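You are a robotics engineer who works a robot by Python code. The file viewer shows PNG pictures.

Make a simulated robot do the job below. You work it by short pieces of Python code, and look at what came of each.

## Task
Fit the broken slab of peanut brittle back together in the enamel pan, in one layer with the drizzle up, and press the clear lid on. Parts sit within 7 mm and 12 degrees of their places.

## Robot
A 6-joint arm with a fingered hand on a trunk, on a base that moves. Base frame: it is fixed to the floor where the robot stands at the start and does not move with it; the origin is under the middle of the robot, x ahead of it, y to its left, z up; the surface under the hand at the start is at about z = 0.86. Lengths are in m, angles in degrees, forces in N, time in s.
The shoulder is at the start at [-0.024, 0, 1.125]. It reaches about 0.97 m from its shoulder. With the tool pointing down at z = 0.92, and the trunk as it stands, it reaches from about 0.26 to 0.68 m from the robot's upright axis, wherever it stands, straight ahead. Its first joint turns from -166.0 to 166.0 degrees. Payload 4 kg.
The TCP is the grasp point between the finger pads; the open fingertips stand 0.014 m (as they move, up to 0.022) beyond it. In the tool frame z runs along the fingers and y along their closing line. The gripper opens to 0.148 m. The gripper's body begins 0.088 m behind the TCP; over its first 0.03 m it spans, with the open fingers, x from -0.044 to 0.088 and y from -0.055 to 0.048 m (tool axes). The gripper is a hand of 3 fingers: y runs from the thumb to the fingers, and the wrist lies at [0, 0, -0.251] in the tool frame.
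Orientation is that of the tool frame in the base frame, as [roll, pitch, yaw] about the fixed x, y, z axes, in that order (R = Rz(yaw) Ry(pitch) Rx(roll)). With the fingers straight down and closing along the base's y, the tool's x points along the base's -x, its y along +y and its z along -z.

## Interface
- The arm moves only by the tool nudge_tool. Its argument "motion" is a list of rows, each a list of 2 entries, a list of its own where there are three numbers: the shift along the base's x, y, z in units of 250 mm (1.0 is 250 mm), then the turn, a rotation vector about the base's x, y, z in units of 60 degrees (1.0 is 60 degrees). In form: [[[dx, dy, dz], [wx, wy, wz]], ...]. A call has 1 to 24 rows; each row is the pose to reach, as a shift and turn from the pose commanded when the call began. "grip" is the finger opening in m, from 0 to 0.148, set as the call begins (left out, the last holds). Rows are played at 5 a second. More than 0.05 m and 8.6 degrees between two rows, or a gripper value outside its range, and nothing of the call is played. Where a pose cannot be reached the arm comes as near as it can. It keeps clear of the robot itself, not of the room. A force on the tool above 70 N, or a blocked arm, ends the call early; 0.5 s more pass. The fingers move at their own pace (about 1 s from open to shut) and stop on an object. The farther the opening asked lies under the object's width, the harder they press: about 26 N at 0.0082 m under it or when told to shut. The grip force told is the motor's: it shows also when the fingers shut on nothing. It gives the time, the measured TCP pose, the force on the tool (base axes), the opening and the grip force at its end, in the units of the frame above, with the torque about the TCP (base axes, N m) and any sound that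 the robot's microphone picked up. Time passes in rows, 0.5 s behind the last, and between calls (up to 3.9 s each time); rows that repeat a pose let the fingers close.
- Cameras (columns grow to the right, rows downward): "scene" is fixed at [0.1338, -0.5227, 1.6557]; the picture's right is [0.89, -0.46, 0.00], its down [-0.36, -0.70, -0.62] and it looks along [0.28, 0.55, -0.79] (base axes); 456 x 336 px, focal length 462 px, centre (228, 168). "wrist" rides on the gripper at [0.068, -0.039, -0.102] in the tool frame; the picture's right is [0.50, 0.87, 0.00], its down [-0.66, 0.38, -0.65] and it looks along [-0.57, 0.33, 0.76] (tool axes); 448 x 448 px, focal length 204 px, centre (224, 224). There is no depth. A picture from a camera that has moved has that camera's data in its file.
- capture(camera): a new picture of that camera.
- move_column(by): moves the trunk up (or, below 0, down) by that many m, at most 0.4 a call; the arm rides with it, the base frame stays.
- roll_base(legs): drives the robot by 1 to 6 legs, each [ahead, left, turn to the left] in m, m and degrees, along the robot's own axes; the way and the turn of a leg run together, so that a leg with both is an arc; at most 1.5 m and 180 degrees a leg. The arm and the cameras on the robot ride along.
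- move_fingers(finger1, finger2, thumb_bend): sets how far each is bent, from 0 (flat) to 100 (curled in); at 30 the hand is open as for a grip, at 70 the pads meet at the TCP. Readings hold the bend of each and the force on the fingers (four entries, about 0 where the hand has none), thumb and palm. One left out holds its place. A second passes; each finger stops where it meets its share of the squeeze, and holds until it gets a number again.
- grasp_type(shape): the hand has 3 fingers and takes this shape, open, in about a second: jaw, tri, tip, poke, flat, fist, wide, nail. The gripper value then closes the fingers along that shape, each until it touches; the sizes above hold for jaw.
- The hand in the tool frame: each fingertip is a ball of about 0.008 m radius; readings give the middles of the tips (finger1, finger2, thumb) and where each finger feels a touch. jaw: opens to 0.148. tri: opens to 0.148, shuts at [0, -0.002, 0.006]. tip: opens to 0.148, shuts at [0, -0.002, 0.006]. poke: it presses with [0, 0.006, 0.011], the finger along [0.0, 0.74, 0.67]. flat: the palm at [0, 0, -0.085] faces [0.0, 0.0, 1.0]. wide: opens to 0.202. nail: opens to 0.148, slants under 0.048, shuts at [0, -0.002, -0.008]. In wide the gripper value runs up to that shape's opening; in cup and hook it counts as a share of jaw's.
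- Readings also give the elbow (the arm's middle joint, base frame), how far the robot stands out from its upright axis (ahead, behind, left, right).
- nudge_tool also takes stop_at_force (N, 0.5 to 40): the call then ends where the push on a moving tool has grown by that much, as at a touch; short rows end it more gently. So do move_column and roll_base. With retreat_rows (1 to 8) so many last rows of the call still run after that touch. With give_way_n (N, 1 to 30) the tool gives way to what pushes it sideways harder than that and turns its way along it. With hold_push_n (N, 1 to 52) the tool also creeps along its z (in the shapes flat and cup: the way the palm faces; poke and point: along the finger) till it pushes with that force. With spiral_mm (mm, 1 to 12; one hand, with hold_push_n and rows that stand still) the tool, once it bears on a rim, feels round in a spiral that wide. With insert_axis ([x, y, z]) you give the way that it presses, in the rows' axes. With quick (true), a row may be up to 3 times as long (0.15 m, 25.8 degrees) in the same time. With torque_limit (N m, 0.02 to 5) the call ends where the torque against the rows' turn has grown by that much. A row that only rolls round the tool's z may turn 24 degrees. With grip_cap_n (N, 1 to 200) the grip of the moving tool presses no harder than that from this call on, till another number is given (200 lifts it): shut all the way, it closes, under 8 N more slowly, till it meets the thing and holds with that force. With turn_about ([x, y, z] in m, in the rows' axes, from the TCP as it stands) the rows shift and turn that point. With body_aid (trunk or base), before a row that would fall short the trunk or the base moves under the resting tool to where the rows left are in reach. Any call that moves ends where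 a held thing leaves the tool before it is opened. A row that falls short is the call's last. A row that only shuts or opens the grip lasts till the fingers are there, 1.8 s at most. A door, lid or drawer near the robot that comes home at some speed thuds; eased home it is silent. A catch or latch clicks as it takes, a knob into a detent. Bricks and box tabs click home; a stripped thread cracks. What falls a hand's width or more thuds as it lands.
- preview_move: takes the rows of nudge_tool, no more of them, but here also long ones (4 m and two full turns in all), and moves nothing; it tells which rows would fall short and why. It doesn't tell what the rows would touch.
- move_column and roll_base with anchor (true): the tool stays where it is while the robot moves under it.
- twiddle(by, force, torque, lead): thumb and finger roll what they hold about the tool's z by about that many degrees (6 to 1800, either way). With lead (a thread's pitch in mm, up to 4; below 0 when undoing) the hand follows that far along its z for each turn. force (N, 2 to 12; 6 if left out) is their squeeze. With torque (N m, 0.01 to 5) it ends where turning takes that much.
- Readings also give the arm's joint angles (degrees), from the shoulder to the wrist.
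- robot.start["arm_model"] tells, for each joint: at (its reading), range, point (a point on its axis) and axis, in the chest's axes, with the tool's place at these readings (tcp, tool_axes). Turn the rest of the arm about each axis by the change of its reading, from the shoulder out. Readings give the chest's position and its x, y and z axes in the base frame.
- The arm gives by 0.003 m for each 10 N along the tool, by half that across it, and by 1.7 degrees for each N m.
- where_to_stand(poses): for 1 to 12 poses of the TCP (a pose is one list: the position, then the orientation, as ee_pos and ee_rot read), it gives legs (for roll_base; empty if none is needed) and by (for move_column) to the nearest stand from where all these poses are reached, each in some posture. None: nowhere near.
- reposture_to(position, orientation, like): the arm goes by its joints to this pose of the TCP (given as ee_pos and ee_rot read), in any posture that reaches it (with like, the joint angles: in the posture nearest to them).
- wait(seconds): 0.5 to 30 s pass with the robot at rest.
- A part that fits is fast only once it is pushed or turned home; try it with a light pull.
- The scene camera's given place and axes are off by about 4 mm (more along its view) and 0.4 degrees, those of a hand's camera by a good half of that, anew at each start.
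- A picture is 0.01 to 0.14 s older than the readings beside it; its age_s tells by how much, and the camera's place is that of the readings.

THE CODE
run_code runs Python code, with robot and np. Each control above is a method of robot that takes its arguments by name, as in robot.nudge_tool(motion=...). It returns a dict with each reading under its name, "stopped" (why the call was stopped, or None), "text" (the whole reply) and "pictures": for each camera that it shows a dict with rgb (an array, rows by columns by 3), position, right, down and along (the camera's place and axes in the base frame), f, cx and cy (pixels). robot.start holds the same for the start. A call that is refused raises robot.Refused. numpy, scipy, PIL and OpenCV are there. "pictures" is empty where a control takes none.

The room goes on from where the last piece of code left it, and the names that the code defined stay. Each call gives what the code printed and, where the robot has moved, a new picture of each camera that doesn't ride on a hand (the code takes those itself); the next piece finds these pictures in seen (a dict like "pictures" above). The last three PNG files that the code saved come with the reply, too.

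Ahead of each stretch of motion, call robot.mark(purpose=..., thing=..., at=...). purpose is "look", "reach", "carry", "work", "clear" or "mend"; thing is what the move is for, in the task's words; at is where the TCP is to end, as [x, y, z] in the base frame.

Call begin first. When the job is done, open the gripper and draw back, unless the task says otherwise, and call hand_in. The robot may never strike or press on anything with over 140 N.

Request:
begin()

```text
The code runs in /workdir/runs/start0.
time: 0.0
ee_pos: [0.3037, 0.1646, 1.1424]
ee_rot: [-180.0, 0.0, 179.9]
force: [0.7, 0.3, 0.2]
moment: [0.02, 0.03, 0.03]
width: 0.148
grasp_force: 0.0
shape: jaw
bend: [30.0, 30.0, 30.0]
finger forces: [0.1, 0.0, 0.0, 0.0, 0.0, 0.1]
fingertips: [[0.0712, 0.0412, 0.0066], [-0.0718, 0.0412, 0.0058], [-0.0006, -0.082, 0.0062]]
joint angles: [-29.6, -7.0, 0.0, 114.4, -4.1, 66.0, -58.9]
elbow: [0.0181, -0.0028, 1.4998]
trunk travel left (down, up): [-0.275, 0.042]
robot x, y, heading: [0.0001, -0.0007, -0.0]
stands out: [0.386, 0.278, 0.351, 0.26]
chest position: [-0.0536, 0.0005, 1.1301]
chest axes: [[0.9912, 0.0, -0.1322], [0.0, 1.0, 0.0], [0.1322, 0.0, 0.9912]]
at 0 s; pictures: scene
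```

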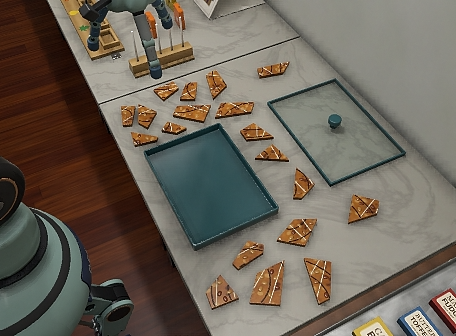

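```python
import numpy as np, cv2, os
from PIL import Image
print(os.getcwd())
print({k:(v if k!='pictures' else list(v.keys())) for k,v in robot.start.items() if k!='text'})
s=robot.capture(camera='scene'); w=robot.capture(camera='wrist')
S=s['pictures']['scene']; W=w['pictures']['wrist']
for p in (S,W): print({k:v for k,v in p.items() if k!='rgb'})
Image.fromarray(S['rgb']).resize((456*3,336*3),Image.LANCZOS).save('s0.png')
Image.fromarray(W['rgb']).resize((448*2,448*2),Image.LANCZOS).save('w0.png')
```

```text
/workdir/runs/start0
{'stopped': None, 'time': 0.0, 'ee_pos': [0.3037, 0.1646, 1.1424], 'ee_rot': [-180.0, 0.0, 179.9], 'force': [0.7, 0.3, 0.2], 'moment': [0.02, 0.03, 0.03], 'width': 0.148, 'grasp_force': 0.0, 'shape': 'jaw', 'bend': [30.0, 30.0, 30.0], 'finger forces': [0.1, 0.0, 0.0, 0.0, 0.0, 0.1], 'fingertips': [[0.0712, 0.0412, 0.0066], [-0.0718, 0.0412, 0.0058], [-0.0006, -0.082, 0.0062]], 'joint angles': [-29.6, -7.0, 0.0, 114.4, -4.1, 66.0, -58.9], 'elbow': [0.0181, -0.0028, 1.4998], 'trunk travel left (down, up)': [-0.275, 0.042], 'robot x, y, heading': [0.0001, -0.0007, -0.0], 'stands out': [0.386, 0.278, 0.351, 0.26], 'chest position': [-0.0536, 0.0005, 1.1301], 'chest axes': [[0.9912, 0.0, -0.1322], [0.0, 1.0, 0.0], [0.1322, 0.0, 0.9912]], 'pictures': ['scene', 'wrist'], 'arm_model': {'at': [-29.62, -6.98, 0.0, 114.38, -4.11, 66.03, -58.92], 'range': [[-164.0, 164.0], [-84.0, 118.0], [0.0, 0.0], [2.0, 147.0], [-164.0, 164.0], [-115.0, 115.0], [-172.0, 172.0]], 'point': [[0.03, 0.0, -0.1675], [0.03, 0.0, 0.0], [0.0181, -0.0067, 0.1115], [0.0233, -0.0038, 0.3762], [0.1249, 0.0539, 0.3794], [0.3198, 0.1648, 0.3092], [0.3291, 0.1648, 0.2398]], 'axis': [[0.0, 0.0, -1.0], [-0.4943, 0.8693, 0.0], [0.0, 0.0, 0.0], [-0.4943, 0.8693, 0.0], [0.8295, 0.4717,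 -0.2991], [-0.5116, 0.8565, -0.0683], [0.1323, 0.0, -0.9912]], 'slides': [False, False, False, False, False, False, False], 'tcp': [0.353, 0.1648, 0.0607], 'tool_axes': [[-0.9912, 0.0001, -0.1323], [0.0001, 1.0, 0.0], [0.1323, 0.0, -0.9912]]}}
{'position': array([ 0.1338, -0.5227,  1.6557]), 'right': array([ 0.8883, -0.4593,  0.    ]), 'down': array([-0.3615, -0.6991, -0.6169]), 'along': array([ 0.2834,  0.548 , -0.787 ]), 'f': 461.6, 'cx': 228.0, 'cy': 168.0, 'age_s': 0.061}
{'position': array([0.2372, 0.1253, 1.2445]), 'right': array([-4.998e-01,  8.661e-01, -2.000e-04]), 'down': array([0.6562, 0.3789, 0.6526]), 'along': array([ 0.5653,  0.326 , -0.7577]), 'f': 203.7, 'cx': 224.0, 'cy': 224.0, 'age_s': 0.022}
at 0 s; pictures: s0.png, w0.png
```

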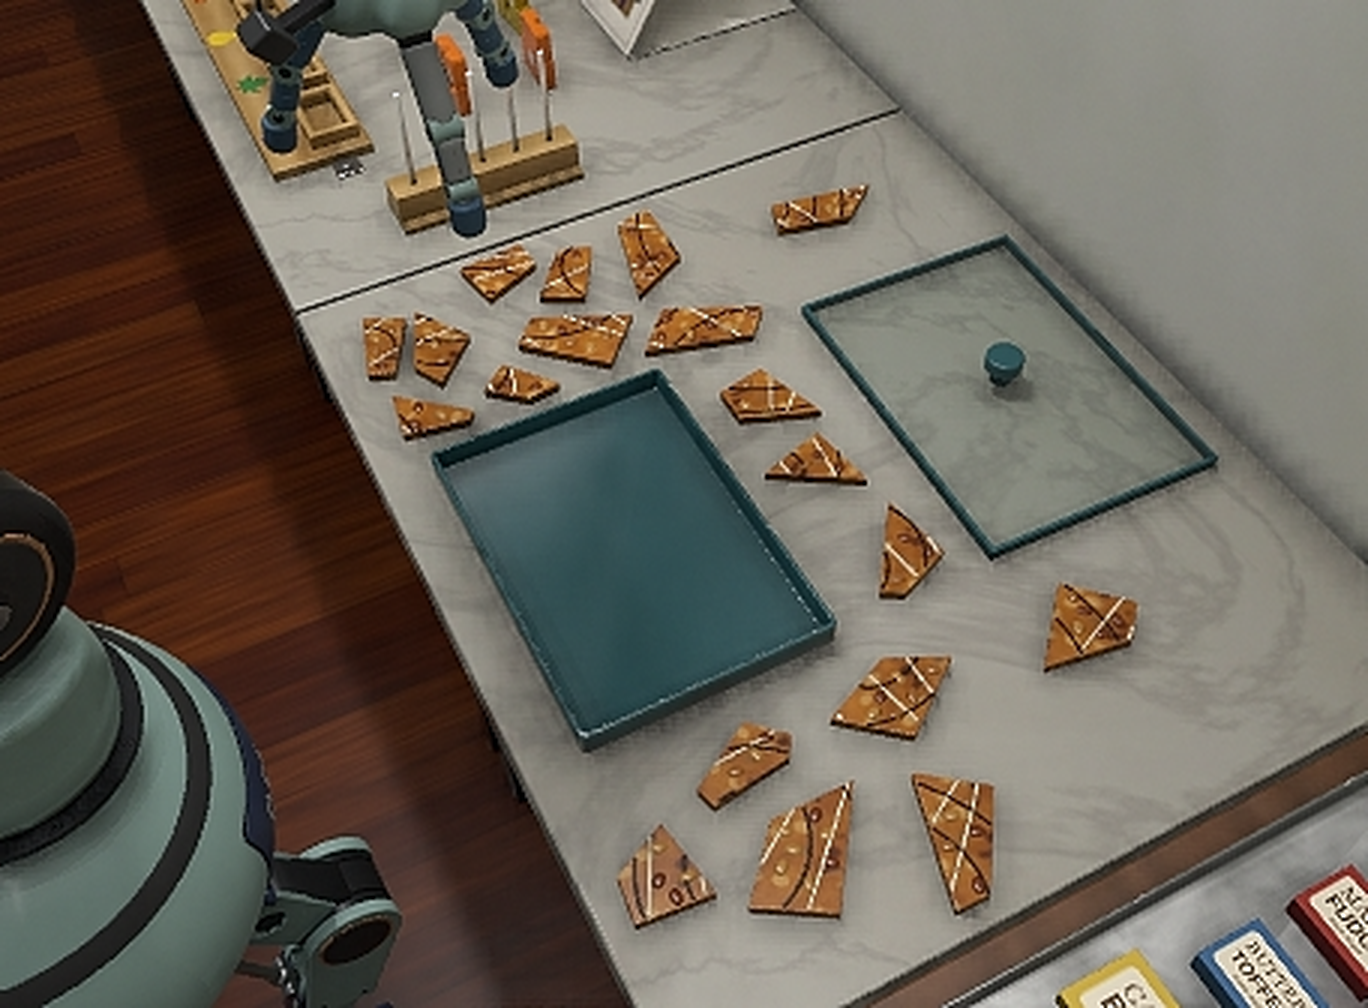

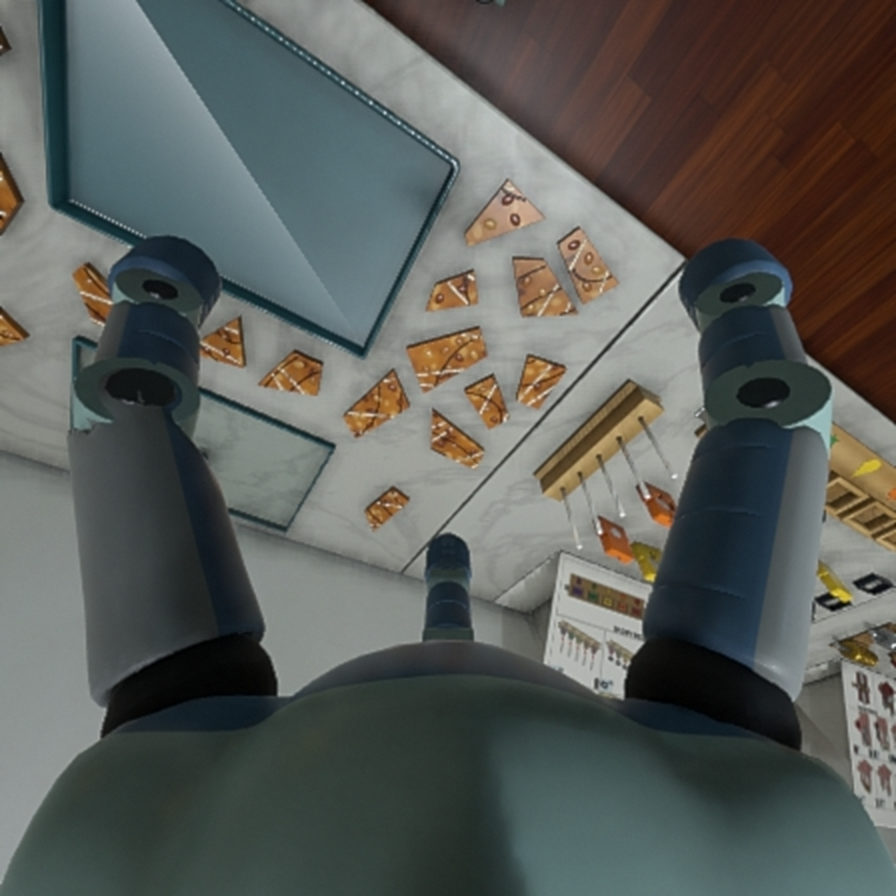

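```python
from scipy.spatial.transform import Rotation as Rot
def cam(p): return dict(pos=np.array(p['position'],float),R=np.array([p['right'],p['down'],p['along']],float),f=p['f'],cx=p['cx'],cy=p['cy'],rgb=p['rgb'])
def proj(c,P):
    P=np.asarray(P,float); q=(P-c['pos'])@c['R'].T
    return np.stack([c['cx']+c['f']*q[...,0]/q[...,2],c['cy']+c['f']*q[...,1]/q[...,2]],-1)
def unproj(c,uv,z):
    uv=np.asarray(uv,float)
    d=np.stack([(uv[...,0]-c['cx'])/c['f'],(uv[...,1]-c['cy'])/c['f'],np.ones(uv.shape[:-1])],-1)@c['R']
    t=(z-c['pos'][2])/d[...,2]
    return c['pos']+d*t[...,None]
# top view: image right = -y, image down = -x
def ortho(c,x0,x1,y0,y1,z,res=0.001,interp=cv2.INTER_CUBIC,img=None):
    xs=x1-(np.arange(int(round((x1-x0)/res)))+.5)*res; ys=y1-(np.arange(int(round((y1-y0)/res)))+.5)*res
    X,Y=np.meshgrid(xs,ys,indexing='ij')
    P=np.stack([X,Y,np.full_like(X,z)],-1)
    uv=proj(c,P)-0.5
    beh=((P-c['pos'])@c['R'][2])<0.01
    uv[beh]=-100
    return cv2.remap(c['rgb'] if img is None else img,uv[...,0].astype(np.float32),uv[...,1].astype(np.float32),interp)
def grid(im,x0,x1,y0,y1,res,step=0.05):
    im=im.copy()
    for x in np.arange(np.ceil(x0/step)*step,x1,step):
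        r=int((x1-x)/res); cv2.line(im,(0,r),(12,r),(255,255,0),1); cv2.putText(im,'%.2f'%x,(14,r+4),0,0.4,(255,255,0),1)
    for y in np.arange(np.ceil(y0/step)*step,y1,step):
        r=int((y1-y)/res); cv2.line(im,(r,0),(r,12),(255,255,0),1); cv2.putText(im,'%.2f'%y,(r-15,24),0,0.4,(255,255,0),1)
    return im
cS=cam(S); cW0=cam(W)
B=(0.2,0.85,-0.45,0.45)
Image.fromarray(grid(ortho(cS,*B,0.868,0.0006),*B,0.0006)).save('o_s.png')
Image.fromarray(grid(ortho(cW0,*B,0.868,0.0006),*B,0.0006)).save('o_w.png')
s2=robot.capture(camera='scene')['pictures']['scene']
print(np.abs(s2['rgb'].astype(float)-S['rgb']).mean())
```

```text
0.7970816798941799
at 0 s; pictures: o_s.png, o_w.png
```

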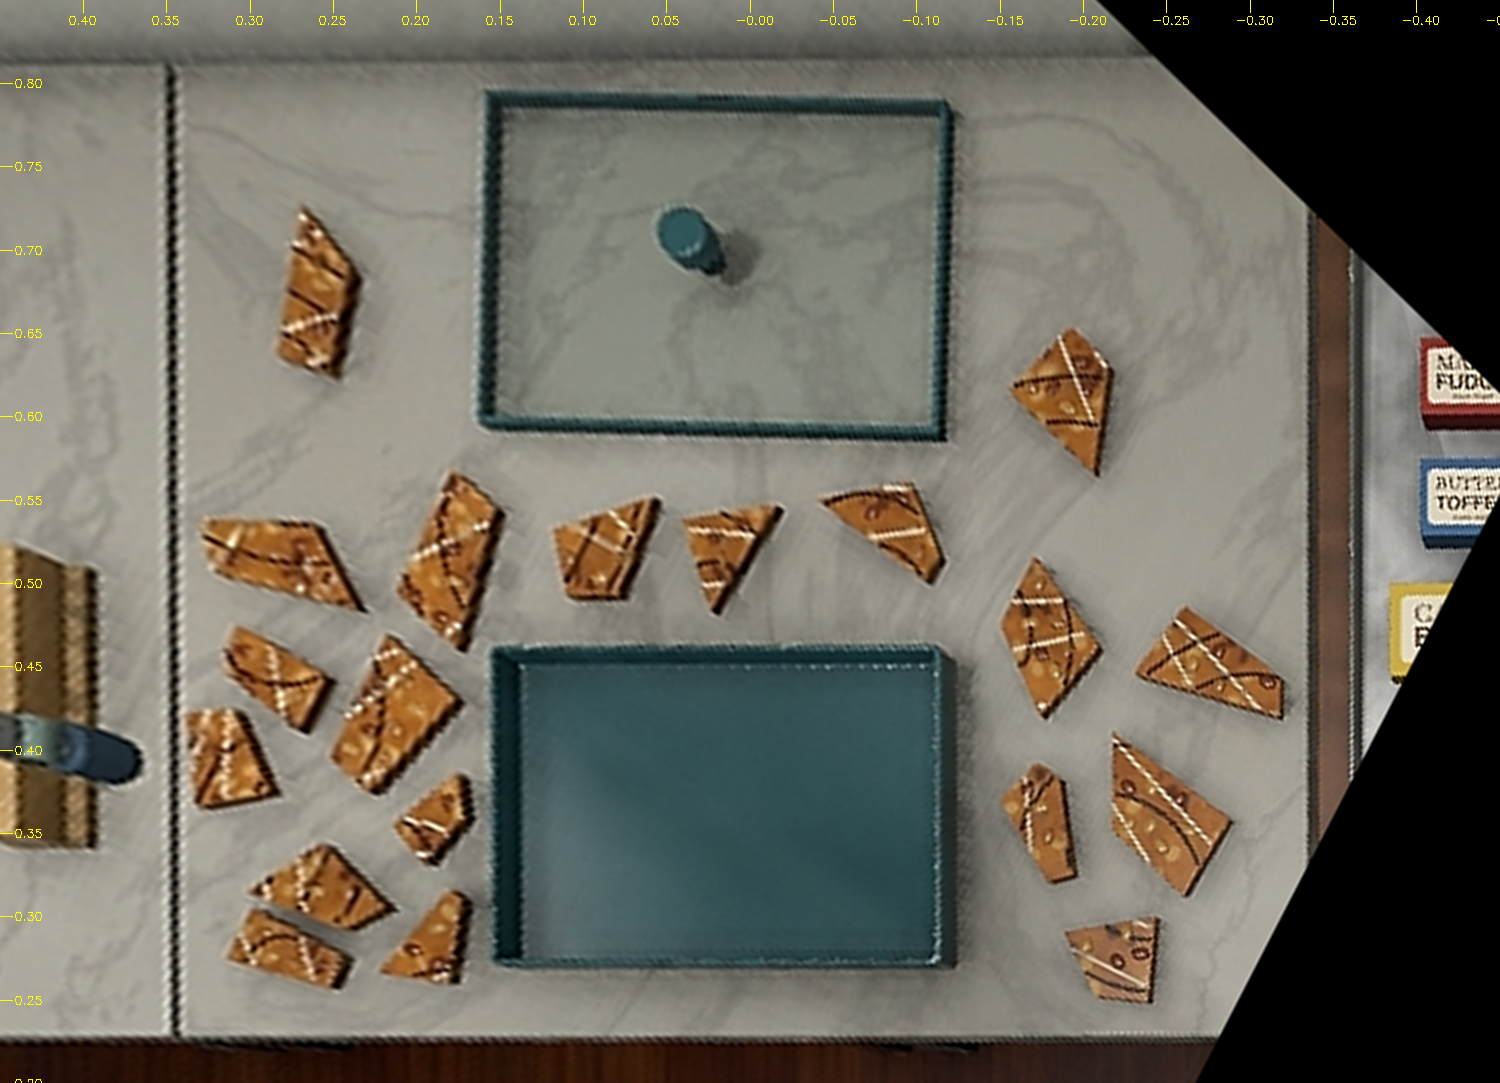

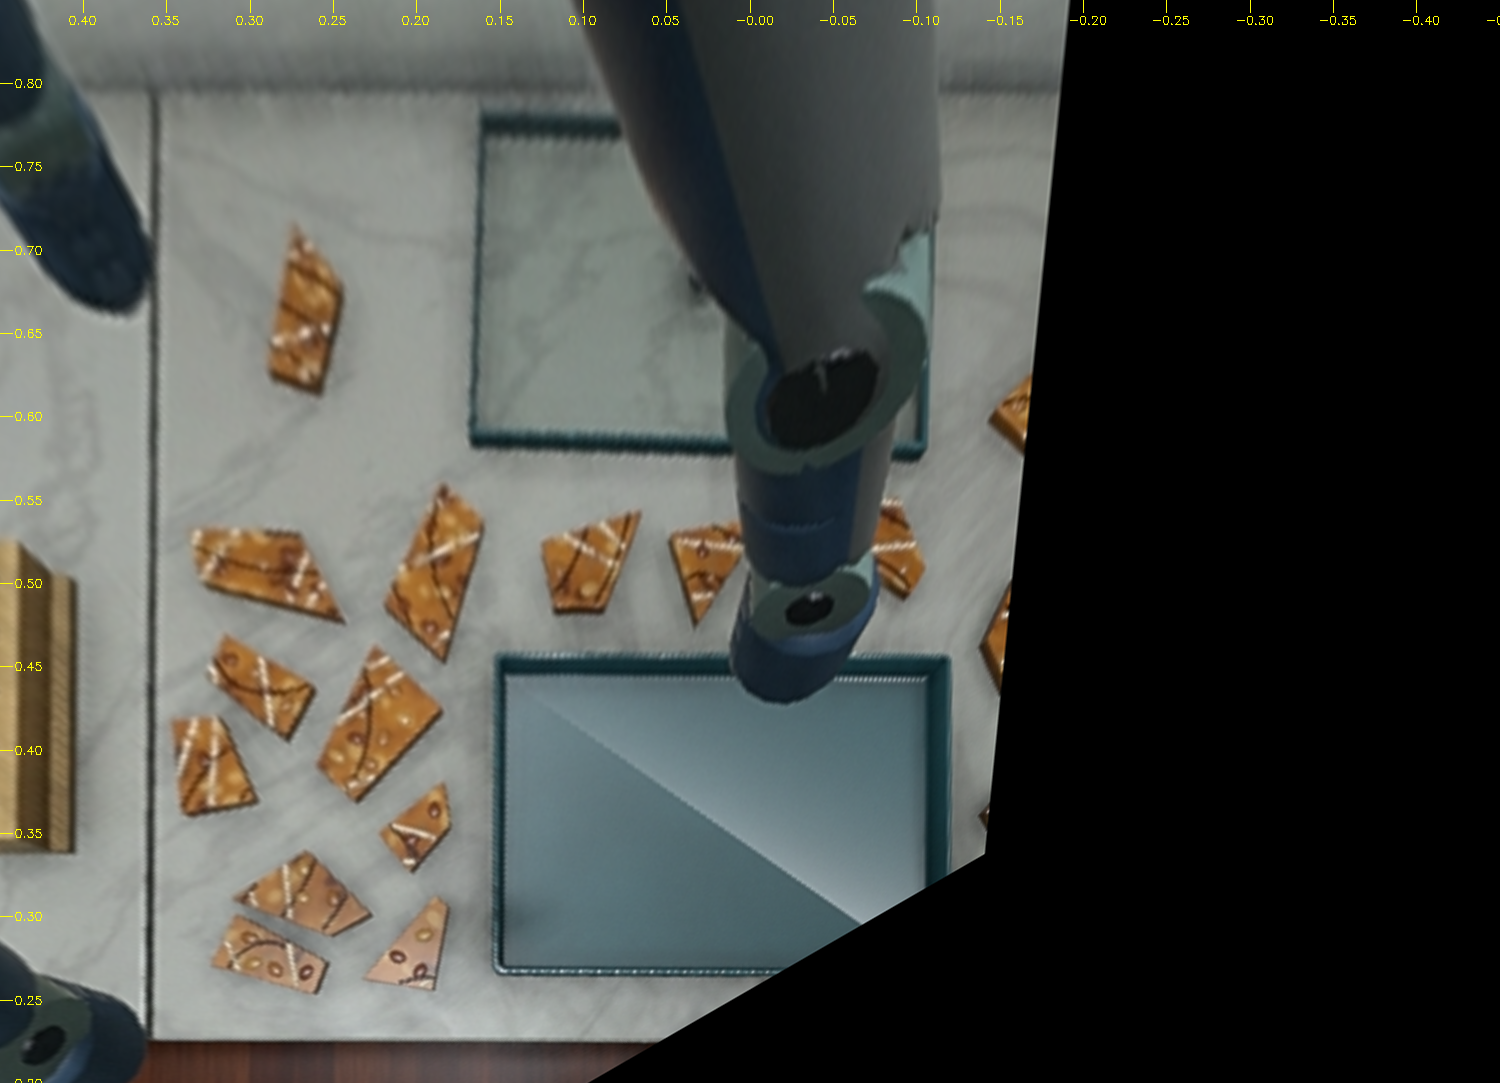

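```python
def avgcap(name,n=8):
    ps=[robot.capture(camera=name)['pictures'][name] for i in range(n)]
    c=cam(ps[0]); c['rgb']=np.mean([p['rgb'].astype(np.float32) for p in ps],0).round().astype(np.uint8); return c
cS=avgcap('scene'); cW0=avgcap('wrist')
import pickle
pickle.dump((cS,cW0),open('start.pkl','wb'))
Image.fromarray(cS['rgb'][40:160,105:305]).resize((1600,960),Image.BICUBIC).save('a.png')
Image.fromarray(cS['rgb'][155:320,190:390]).resize((1400,1155),Image.BICUBIC).save('b.png')
Image.fromarray(cW0['rgb'][80:270,120:320]).resize((1200,1140),Image.BICUBIC).save('c.png')
```

```text
at 0 s; pictures: a.png, b.png, c.png
```

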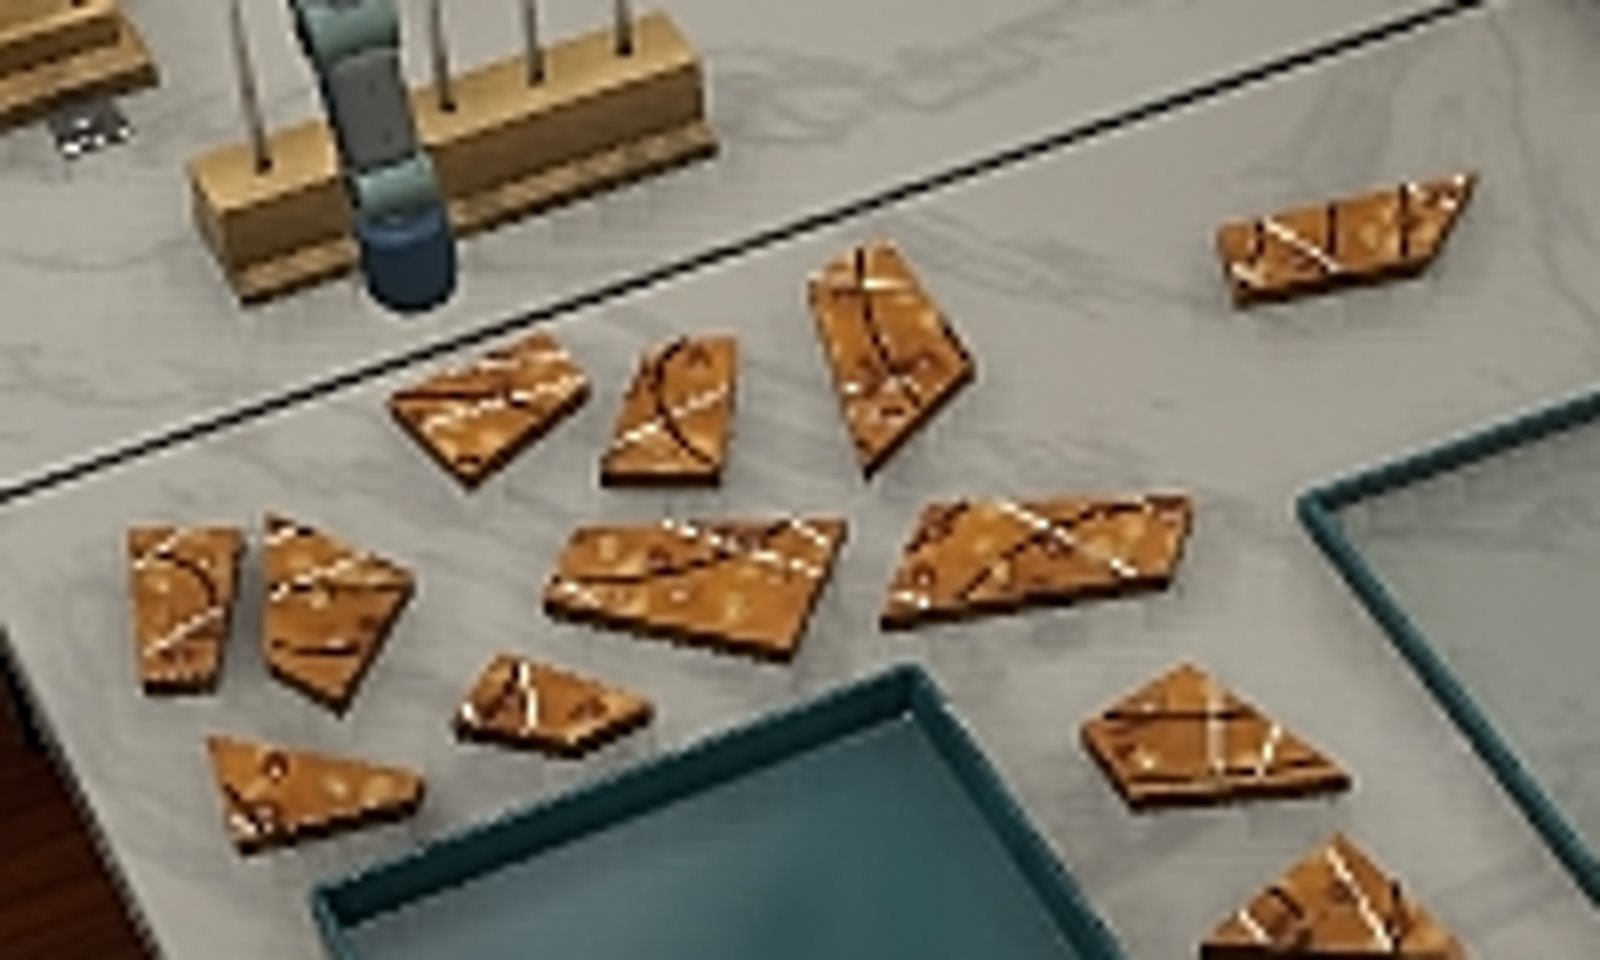

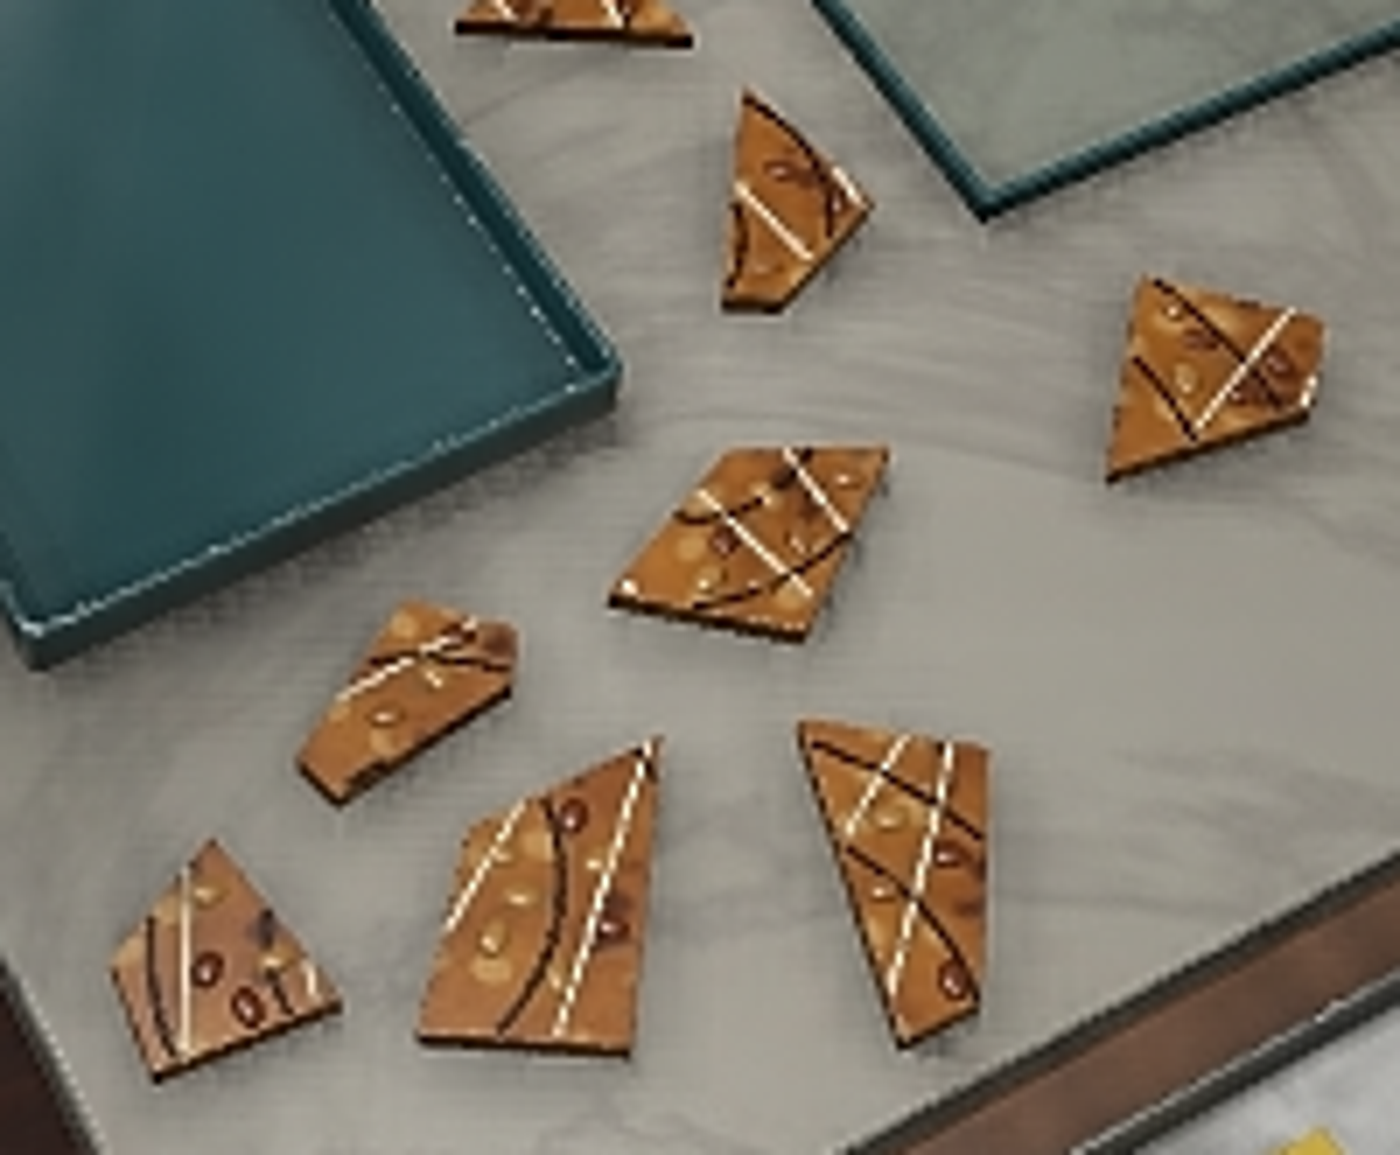

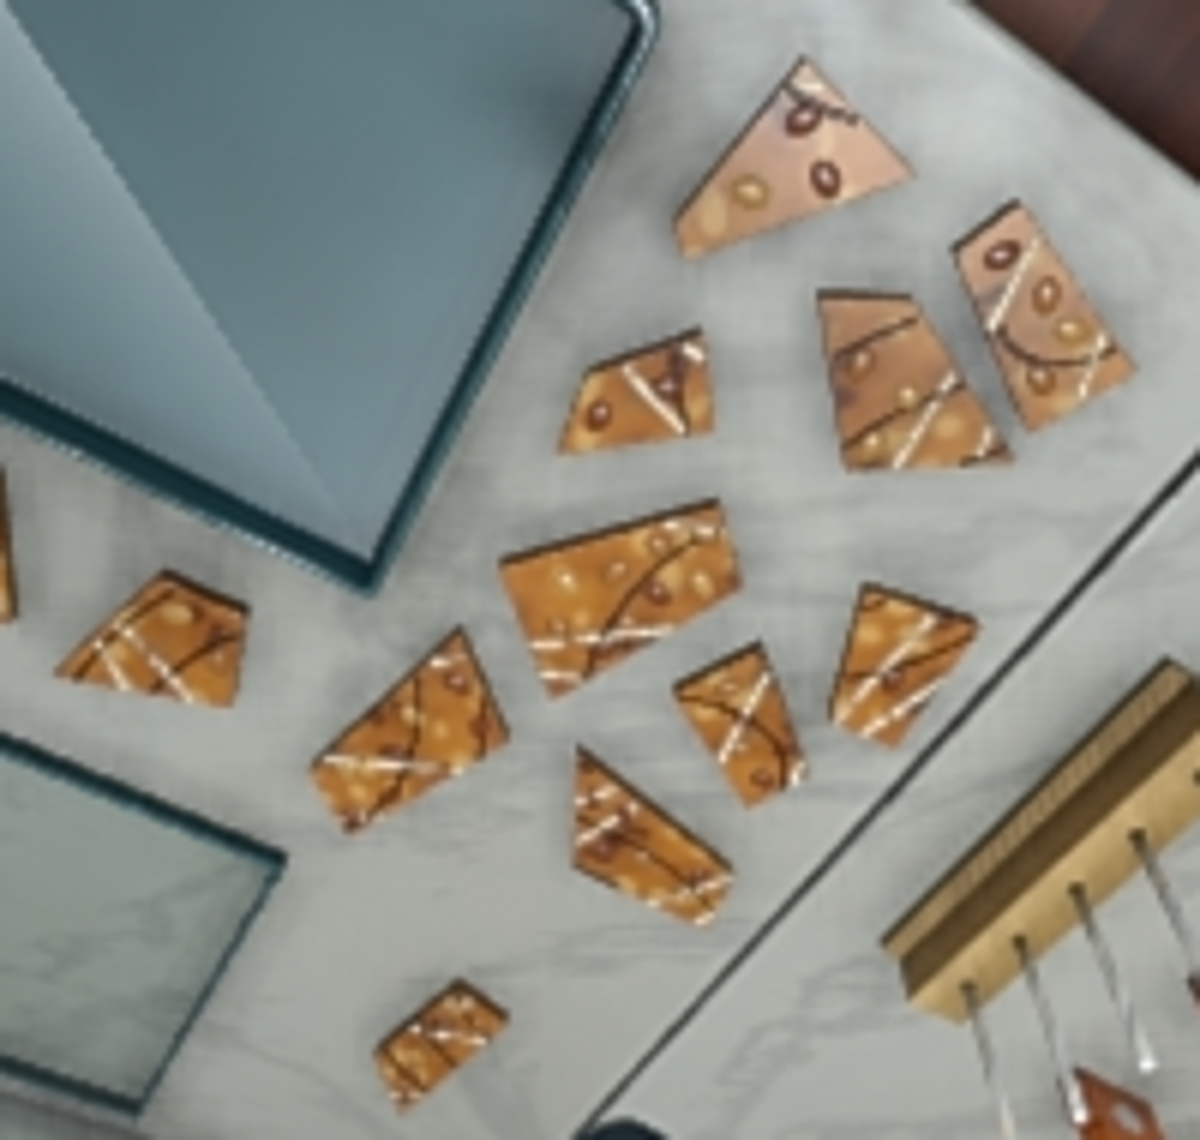

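```python
from scipy.optimize import least_squares
from scipy.ndimage import map_coordinates, gaussian_filter
px={0:[(303,207),(356,272),(337,372),(277,355)],1:[(202,520),(318,520),(362,606),(205,565)],2:[(455,472),(500,510),(462,646),(397,590)],
3:[(553,530),(655,497),(622,593),(566,594)],4:[(683,520),(778,505),(713,608)],5:[(820,498),(910,483),(941,558),(928,579)],
6:[(1072,328),(1110,365),(1095,471),(1010,388)],7:[(1036,558),(1100,646),(1044,714),(1001,625)],8:[(1185,607),(1282,678),(1280,714),(1136,674)],
9:[(1114,733),(1230,819),(1186,893),(1112,828)],10:[(1038,764),(1059,777),(1074,874),(1047,880),(1001,802)],11:[(1066,932),(1157,917),(1150,1000),(1100,996)],
12:[(236,627),(329,676),(304,728),(221,665)],13:[(388,635),(459,700),(374,791),(332,757)],14:[(187,713),(234,709),(275,791),(198,804)],
15:[(458,773),(467,818),(430,861),(394,826)],16:[(324,843),(392,906),(356,926),(249,891)],17:[(254,910),(348,956),(337,986),(227,958)],18:[(452,891),(466,898),(455,980),(381,971)]}
def area(V): return 0.5*np.sum(V[:,0]*np.roll(V[:,1],-1)-np.roll(V[:,0],-1)*V[:,1])
Z0=0.854; H=0.006
PV={}
for i,p in px.items():
    p=np.array(p,float); P=np.c_[0.85-p[:,1]*0.0006,0.45-p[:,0]*0.0006,np.full(len(p),0.868)]
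    V=unproj(cS,proj(cS,P),Z0+H)[:,:2]
    if area(V)<0: V=V[::-1]
    PV[i]=V
print(sum(area(V) for V in PV.values()))
def samp(img,uv): return map_coordinates(img,[uv[...,1]-0.5,uv[...,0]-0.5],order=3,mode='nearest')
def corr(c,d):
    c2=dict(c); c2['pos']=c['pos']+d[:3]; c2['R']=c['R']@Rot.from_rotvec(d[3:6]).as_matrix().T; return c2
def draw(c,polys,z,scale=4,box=None,col=(0,255,0)):
    im=cv2.resize(c['rgb'],None,fx=scale,fy=scale,interpolation=cv2.INTER_CUBIC)
    for i,V in polys.items():
        uv=proj(c,np.c_[V,np.full(len(V),z)])*scale-0.5
        if np.abs(uv).max()>1e4: continue
        cv2.polylines(im,[np.round(uv*16).astype(np.int32)],True,col,1,cv2.LINE_AA,4)
        cv2.putText(im,str(i),tuple(int(a) for a in uv.mean(0)),0,0.6,(0,255,255),2)
    if box is not None: im=im[box[1]*scale:box[3]*scale,box[0]*scale:box[2]*scale]
    return im
Image.fromarray(draw(cS,PV,Z0+H,5,(105,50,400,320))).save('a.png')
Image.fromarray(draw(cW0,PV,Z0+H,5,(0,60,320,280))).save('b.png')
```

```text
0.04464598384713657
at 0 s; pictures: a.png, b.png
```

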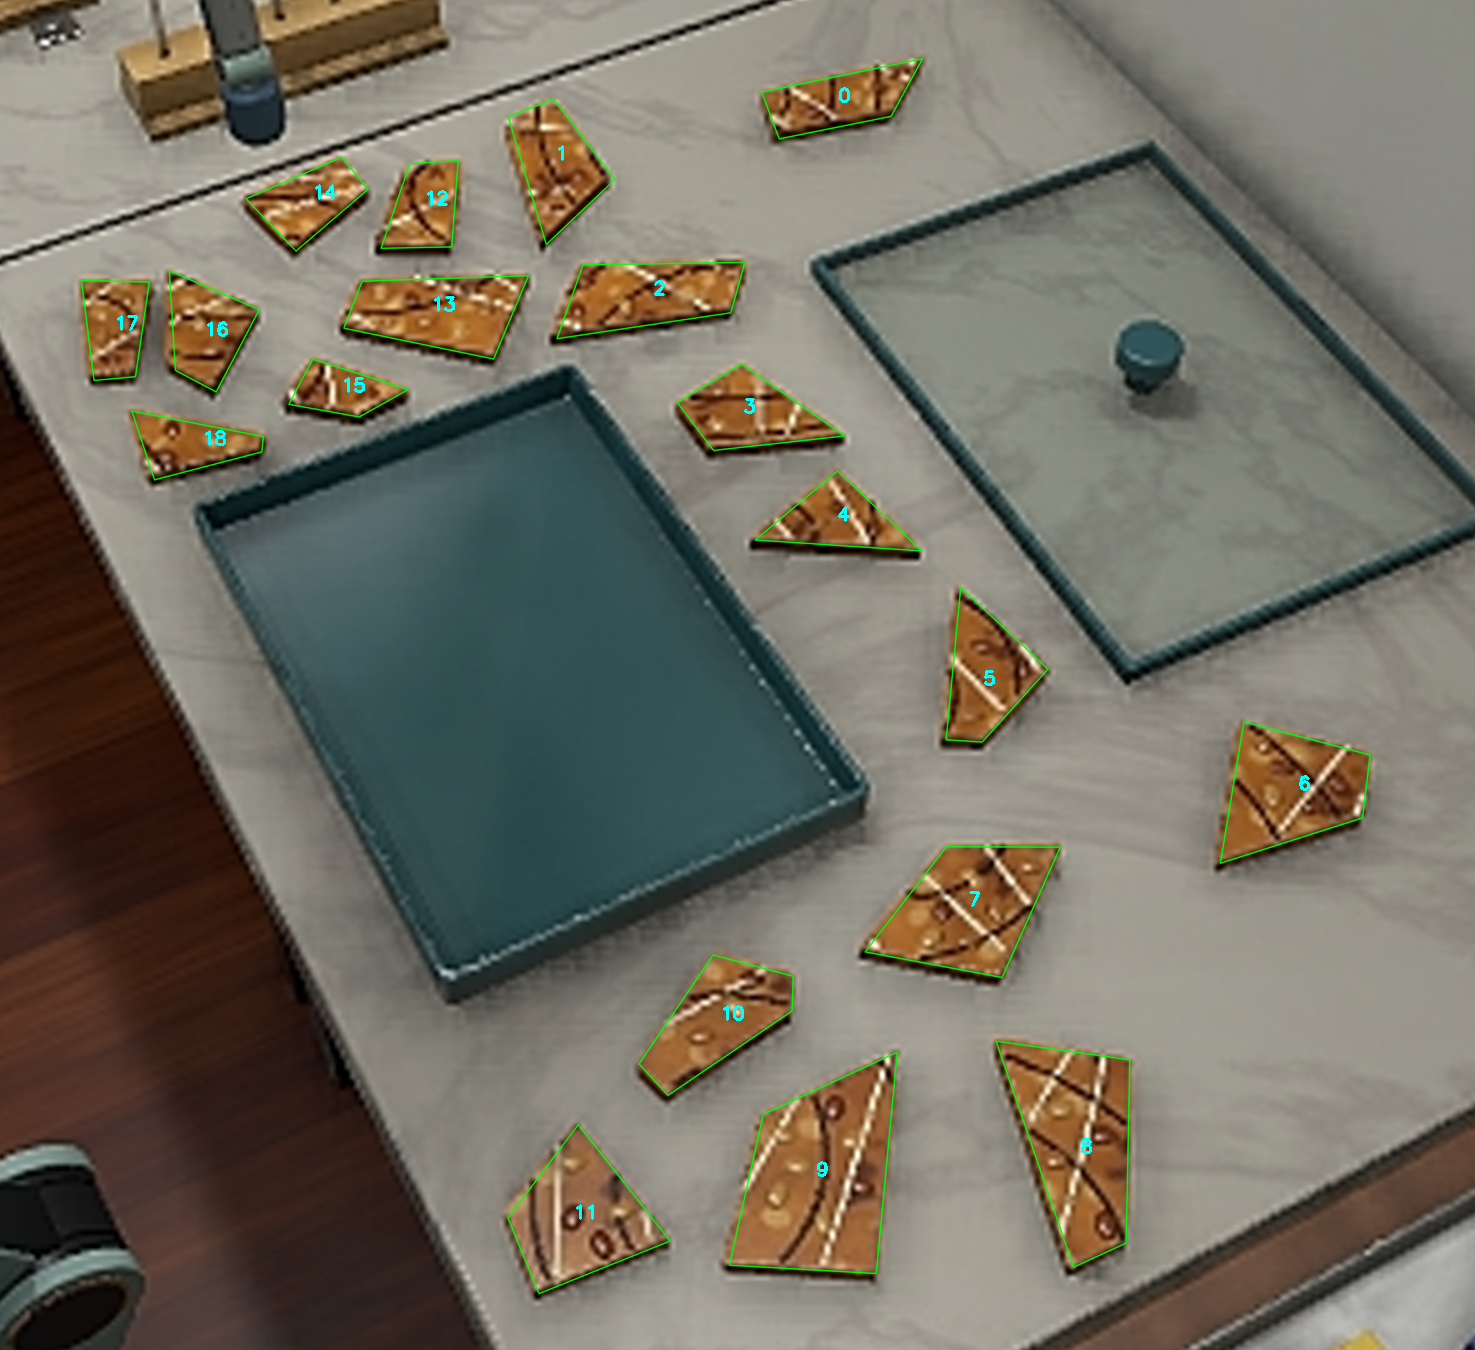

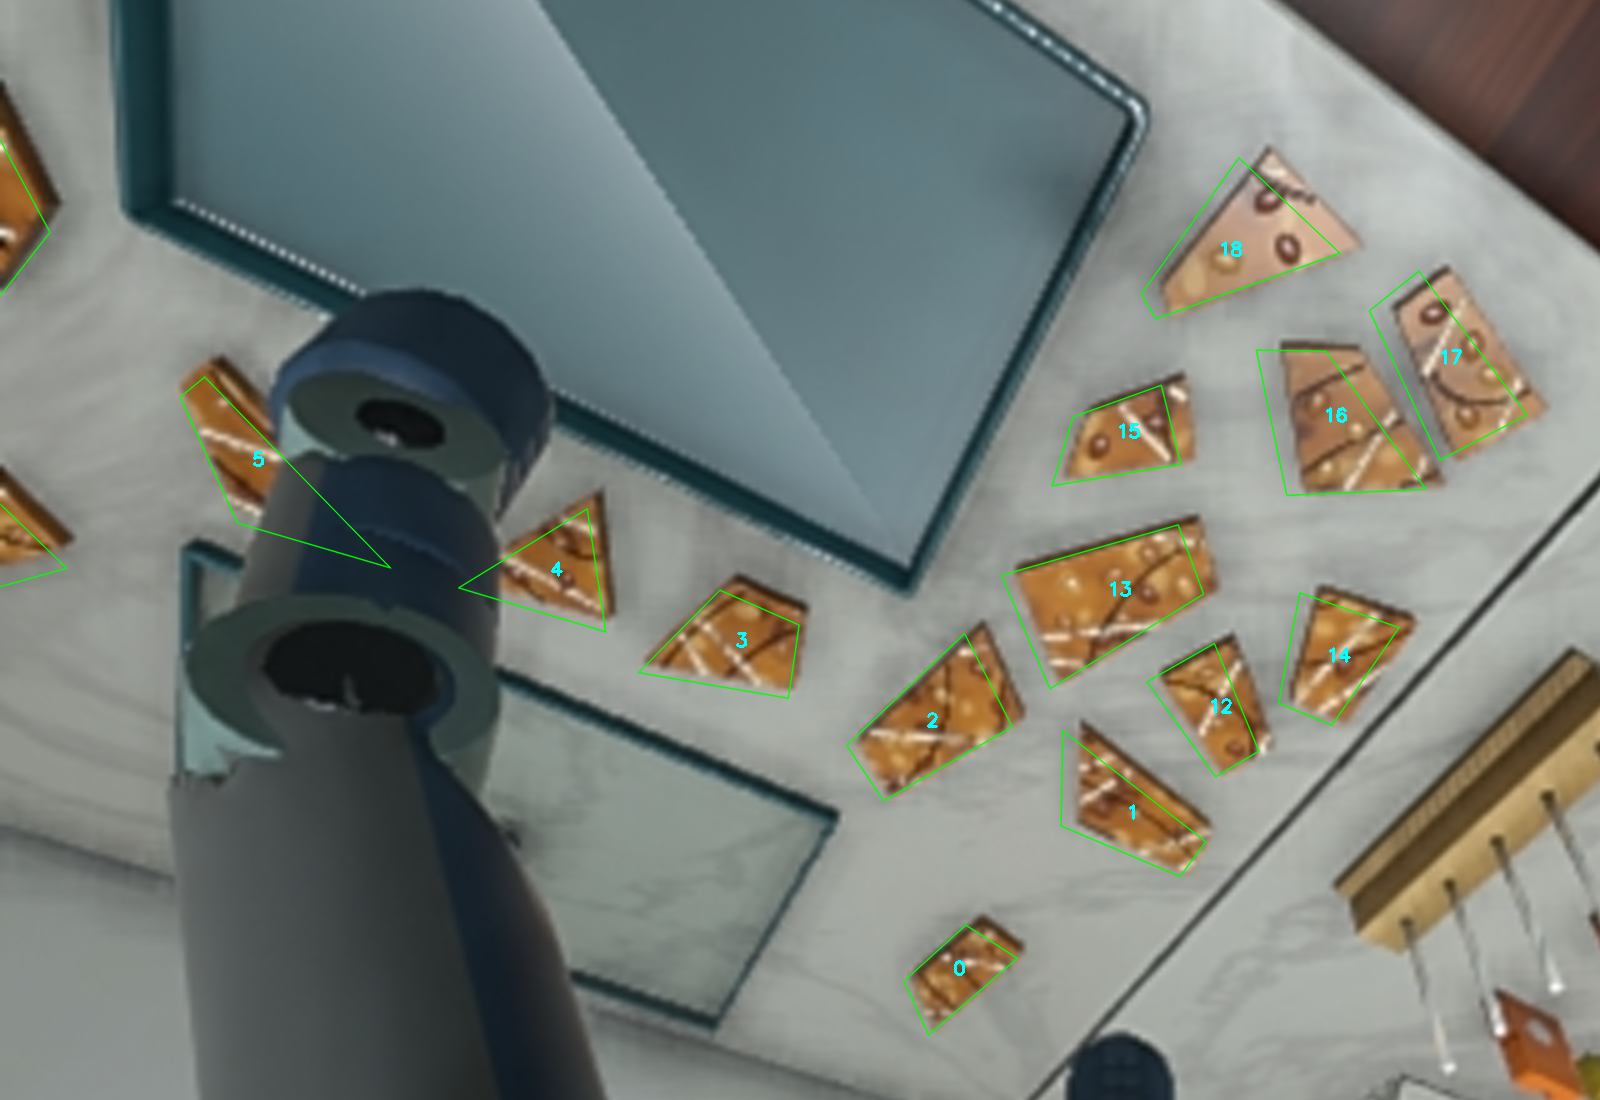

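```python
from scipy.sparse import lil_matrix
def chan(c):
    if 'B' not in c:
        im=c['rgb'].astype(np.float32)
        c['B']=im[...,2].copy()
    return c['B']
def sil_edges(c,V,z0,h):
    # per edge: height of the silhouette edge
    E=np.roll(V,-1,0)-V; n=np.c_[E[:,1],-E[:,0]]
    facing=((c['pos'][:2]-V)*n).sum(1)>0
    return facing
def measure(c,V,z0,h,rng=2.5,mask=None,minc=18):
    B=chan(c); out=[]
    fac=sil_edges(c,V,z0,h)
    for e in range(len(V)):
        z=z0 if fac[e] else z0+h
        a=proj(c,[*V[e],z]); b=proj(c,[*V[(e+1)%len(V)],z]); L=np.linalg.norm(b-a)
        if L<3: continue
        t=(b-a)/L; n=np.array([t[1],-t[0]]); cen=proj(c,[*V.mean(0),z])
        if (a-cen)@n<0: n=-n
        ss=np.arange(1.3,L-1.3,max(1.0,L/25))
        if len(ss)==0: ss=np.array([L/2])
        ds=np.arange(-rng-2,rng+2.01,0.1)
        P=a+ss[:,None,None]*t+ds[None,:,None]*n
        pr=samp(B,P)
        g=pr[:,10:]-pr[:,:-10]; dg=ds[5:-5]
        ok=np.abs(dg)<=rng
        for k in range(len(ss)):
            p0=a+ss[k]*t
            if not(3<p0[0]<B.shape[1]-3 and 3<p0[1]<B.shape[0]-3): continue
            if mask is not None and mask[int(p0[1]),int(p0[0])]: continue
            j=np.argmax(np.where(ok,g[k],-1e9))
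            if g[k,j]<minc or abs(dg[j])>rng-0.15: continue
            jj=j+5; lo=pr[k,max(jj-15,0)]; hi=pr[k,min(jj+15,len(ds)-1)]
            if lo>hi-25 or hi<85: continue
            w=np.clip(g[k,max(j-8,0):j+9]-0.5*g[k,j],0,None); d=(w*dg[max(j-8,0):j+9]).sum()/w.sum()
            out.append((e,int(fac[e]),*(p0+d*n)))
    return np.array(out).reshape(-1,4)
def edge_res(c,V,z0,h,M):
    e=M[:,0].astype(int); z=np.where(M[:,1]>0,z0,z0+h)
    a=proj(c,np.c_[V[e],z]); b=proj(c,np.c_[V[(e+1)%len(V)],z]); t=b-a; t/=np.linalg.norm(t,axis=1)[:,None]
    return (M[:,2]-a[:,0])*t[:,1]-(M[:,3]-a[:,1])*t[:,0]
def fit_piece(c,V,z0,h,it=3,rng=2.0):
    for k in range(it):
        M=measure(c,V,z0,h,rng); V0=V.copy()
        r=least_squares(lambda x:np.r_[edge_res(c,V0+x.reshape(-1,2)*1e-3,z0,h,M),x*0.05],np.zeros(V.size),loss='soft_l1',f_scale=0.25)
        V=V0+r.x.reshape(-1,2)*1e-3
    return V,np.sqrt(np.mean(edge_res(c,V,z0,h,M)**2))
for i in PV:
    PV[i],r=fit_piece(cS,PV[i],Z0,H)
# initial offsets in wrist view via colour masks
def omask(c):
    im=c['rgb'].astype(float); return (im[...,0]-im[...,2]>25)&(im[...,0]>110)
from scipy import ndimage as ndi
m=ndi.binary_fill_holes(ndi.binary_closing(omask(cW0),iterations=1)); lab,n=ndi.label(m)
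cents=np.array(ndi.center_of_mass(m,lab,range(1,n+1)))[:,::-1]+0.5; sz=ndi.sum(m,lab,range(1,n+1))
def centroid(V):
    x,y=V[:,0],V[:,1]; x1,y1=np.roll(x,-1),np.roll(y,-1); a=x*y1-x1*y
    return np.array([((x+x1)*a).sum(),((y+y1)*a).sum()])/(3*a.sum())
wid=[0,1,2,3,12,13,14,15,16,17,18]
PW={}
for i in wid:
    uv=proj(cW0,[*centroid(PV[i]),Z0+H]); d=np.linalg.norm(cents-uv,axis=1)+1000*(sz<80); j=d.argmin()
    V=PV[i]+unproj(cW0,cents[j],Z0+H)[:2]-centroid(PV[i])
    PW[i],r=fit_piece(cW0,V,Z0,H)
    print(i,np.round((centroid(PW[i])-centroid(PV[i]))*1e3,1),round(area(PV[i])*1e6),round(area(PW[i])*1e6),round(r,2))
print(sum(area(V) for V in PV.values()))
Image.fromarray(draw(cS,PV,Z0+H,5,(105,50,400,320))).save('a.png')
Image.fromarray(draw(cW0,PW,Z0+H,5,(0,60,320,280))).save('b.png')
```

```text
0 [-6.9  1.1] 2819 2640 0.42
1 [-4.2  3.9] 3065 3046 0.41
2 [-6.8  2.7] 3380 3305 0.3
3 [-5.7  0.9] 2287 2278 0.33
12 [-4.8  3.2] 2049 1972 0.42
13 [-4.3  3.4] 3581 3535 0.37
14 [-3.   5.3] 2024 2116 0.39
15 [-5.4  3.5] 1232 1237 0.19
16 [-6.5  4.8] 1951 2255 0.49
17 [-4.2  5.8] 1829 1919 0.19
18 [-3.9  4.5] 1444 1486 0.48
0.045778847827946466
at 0 s; pictures: a.png, b.png
```

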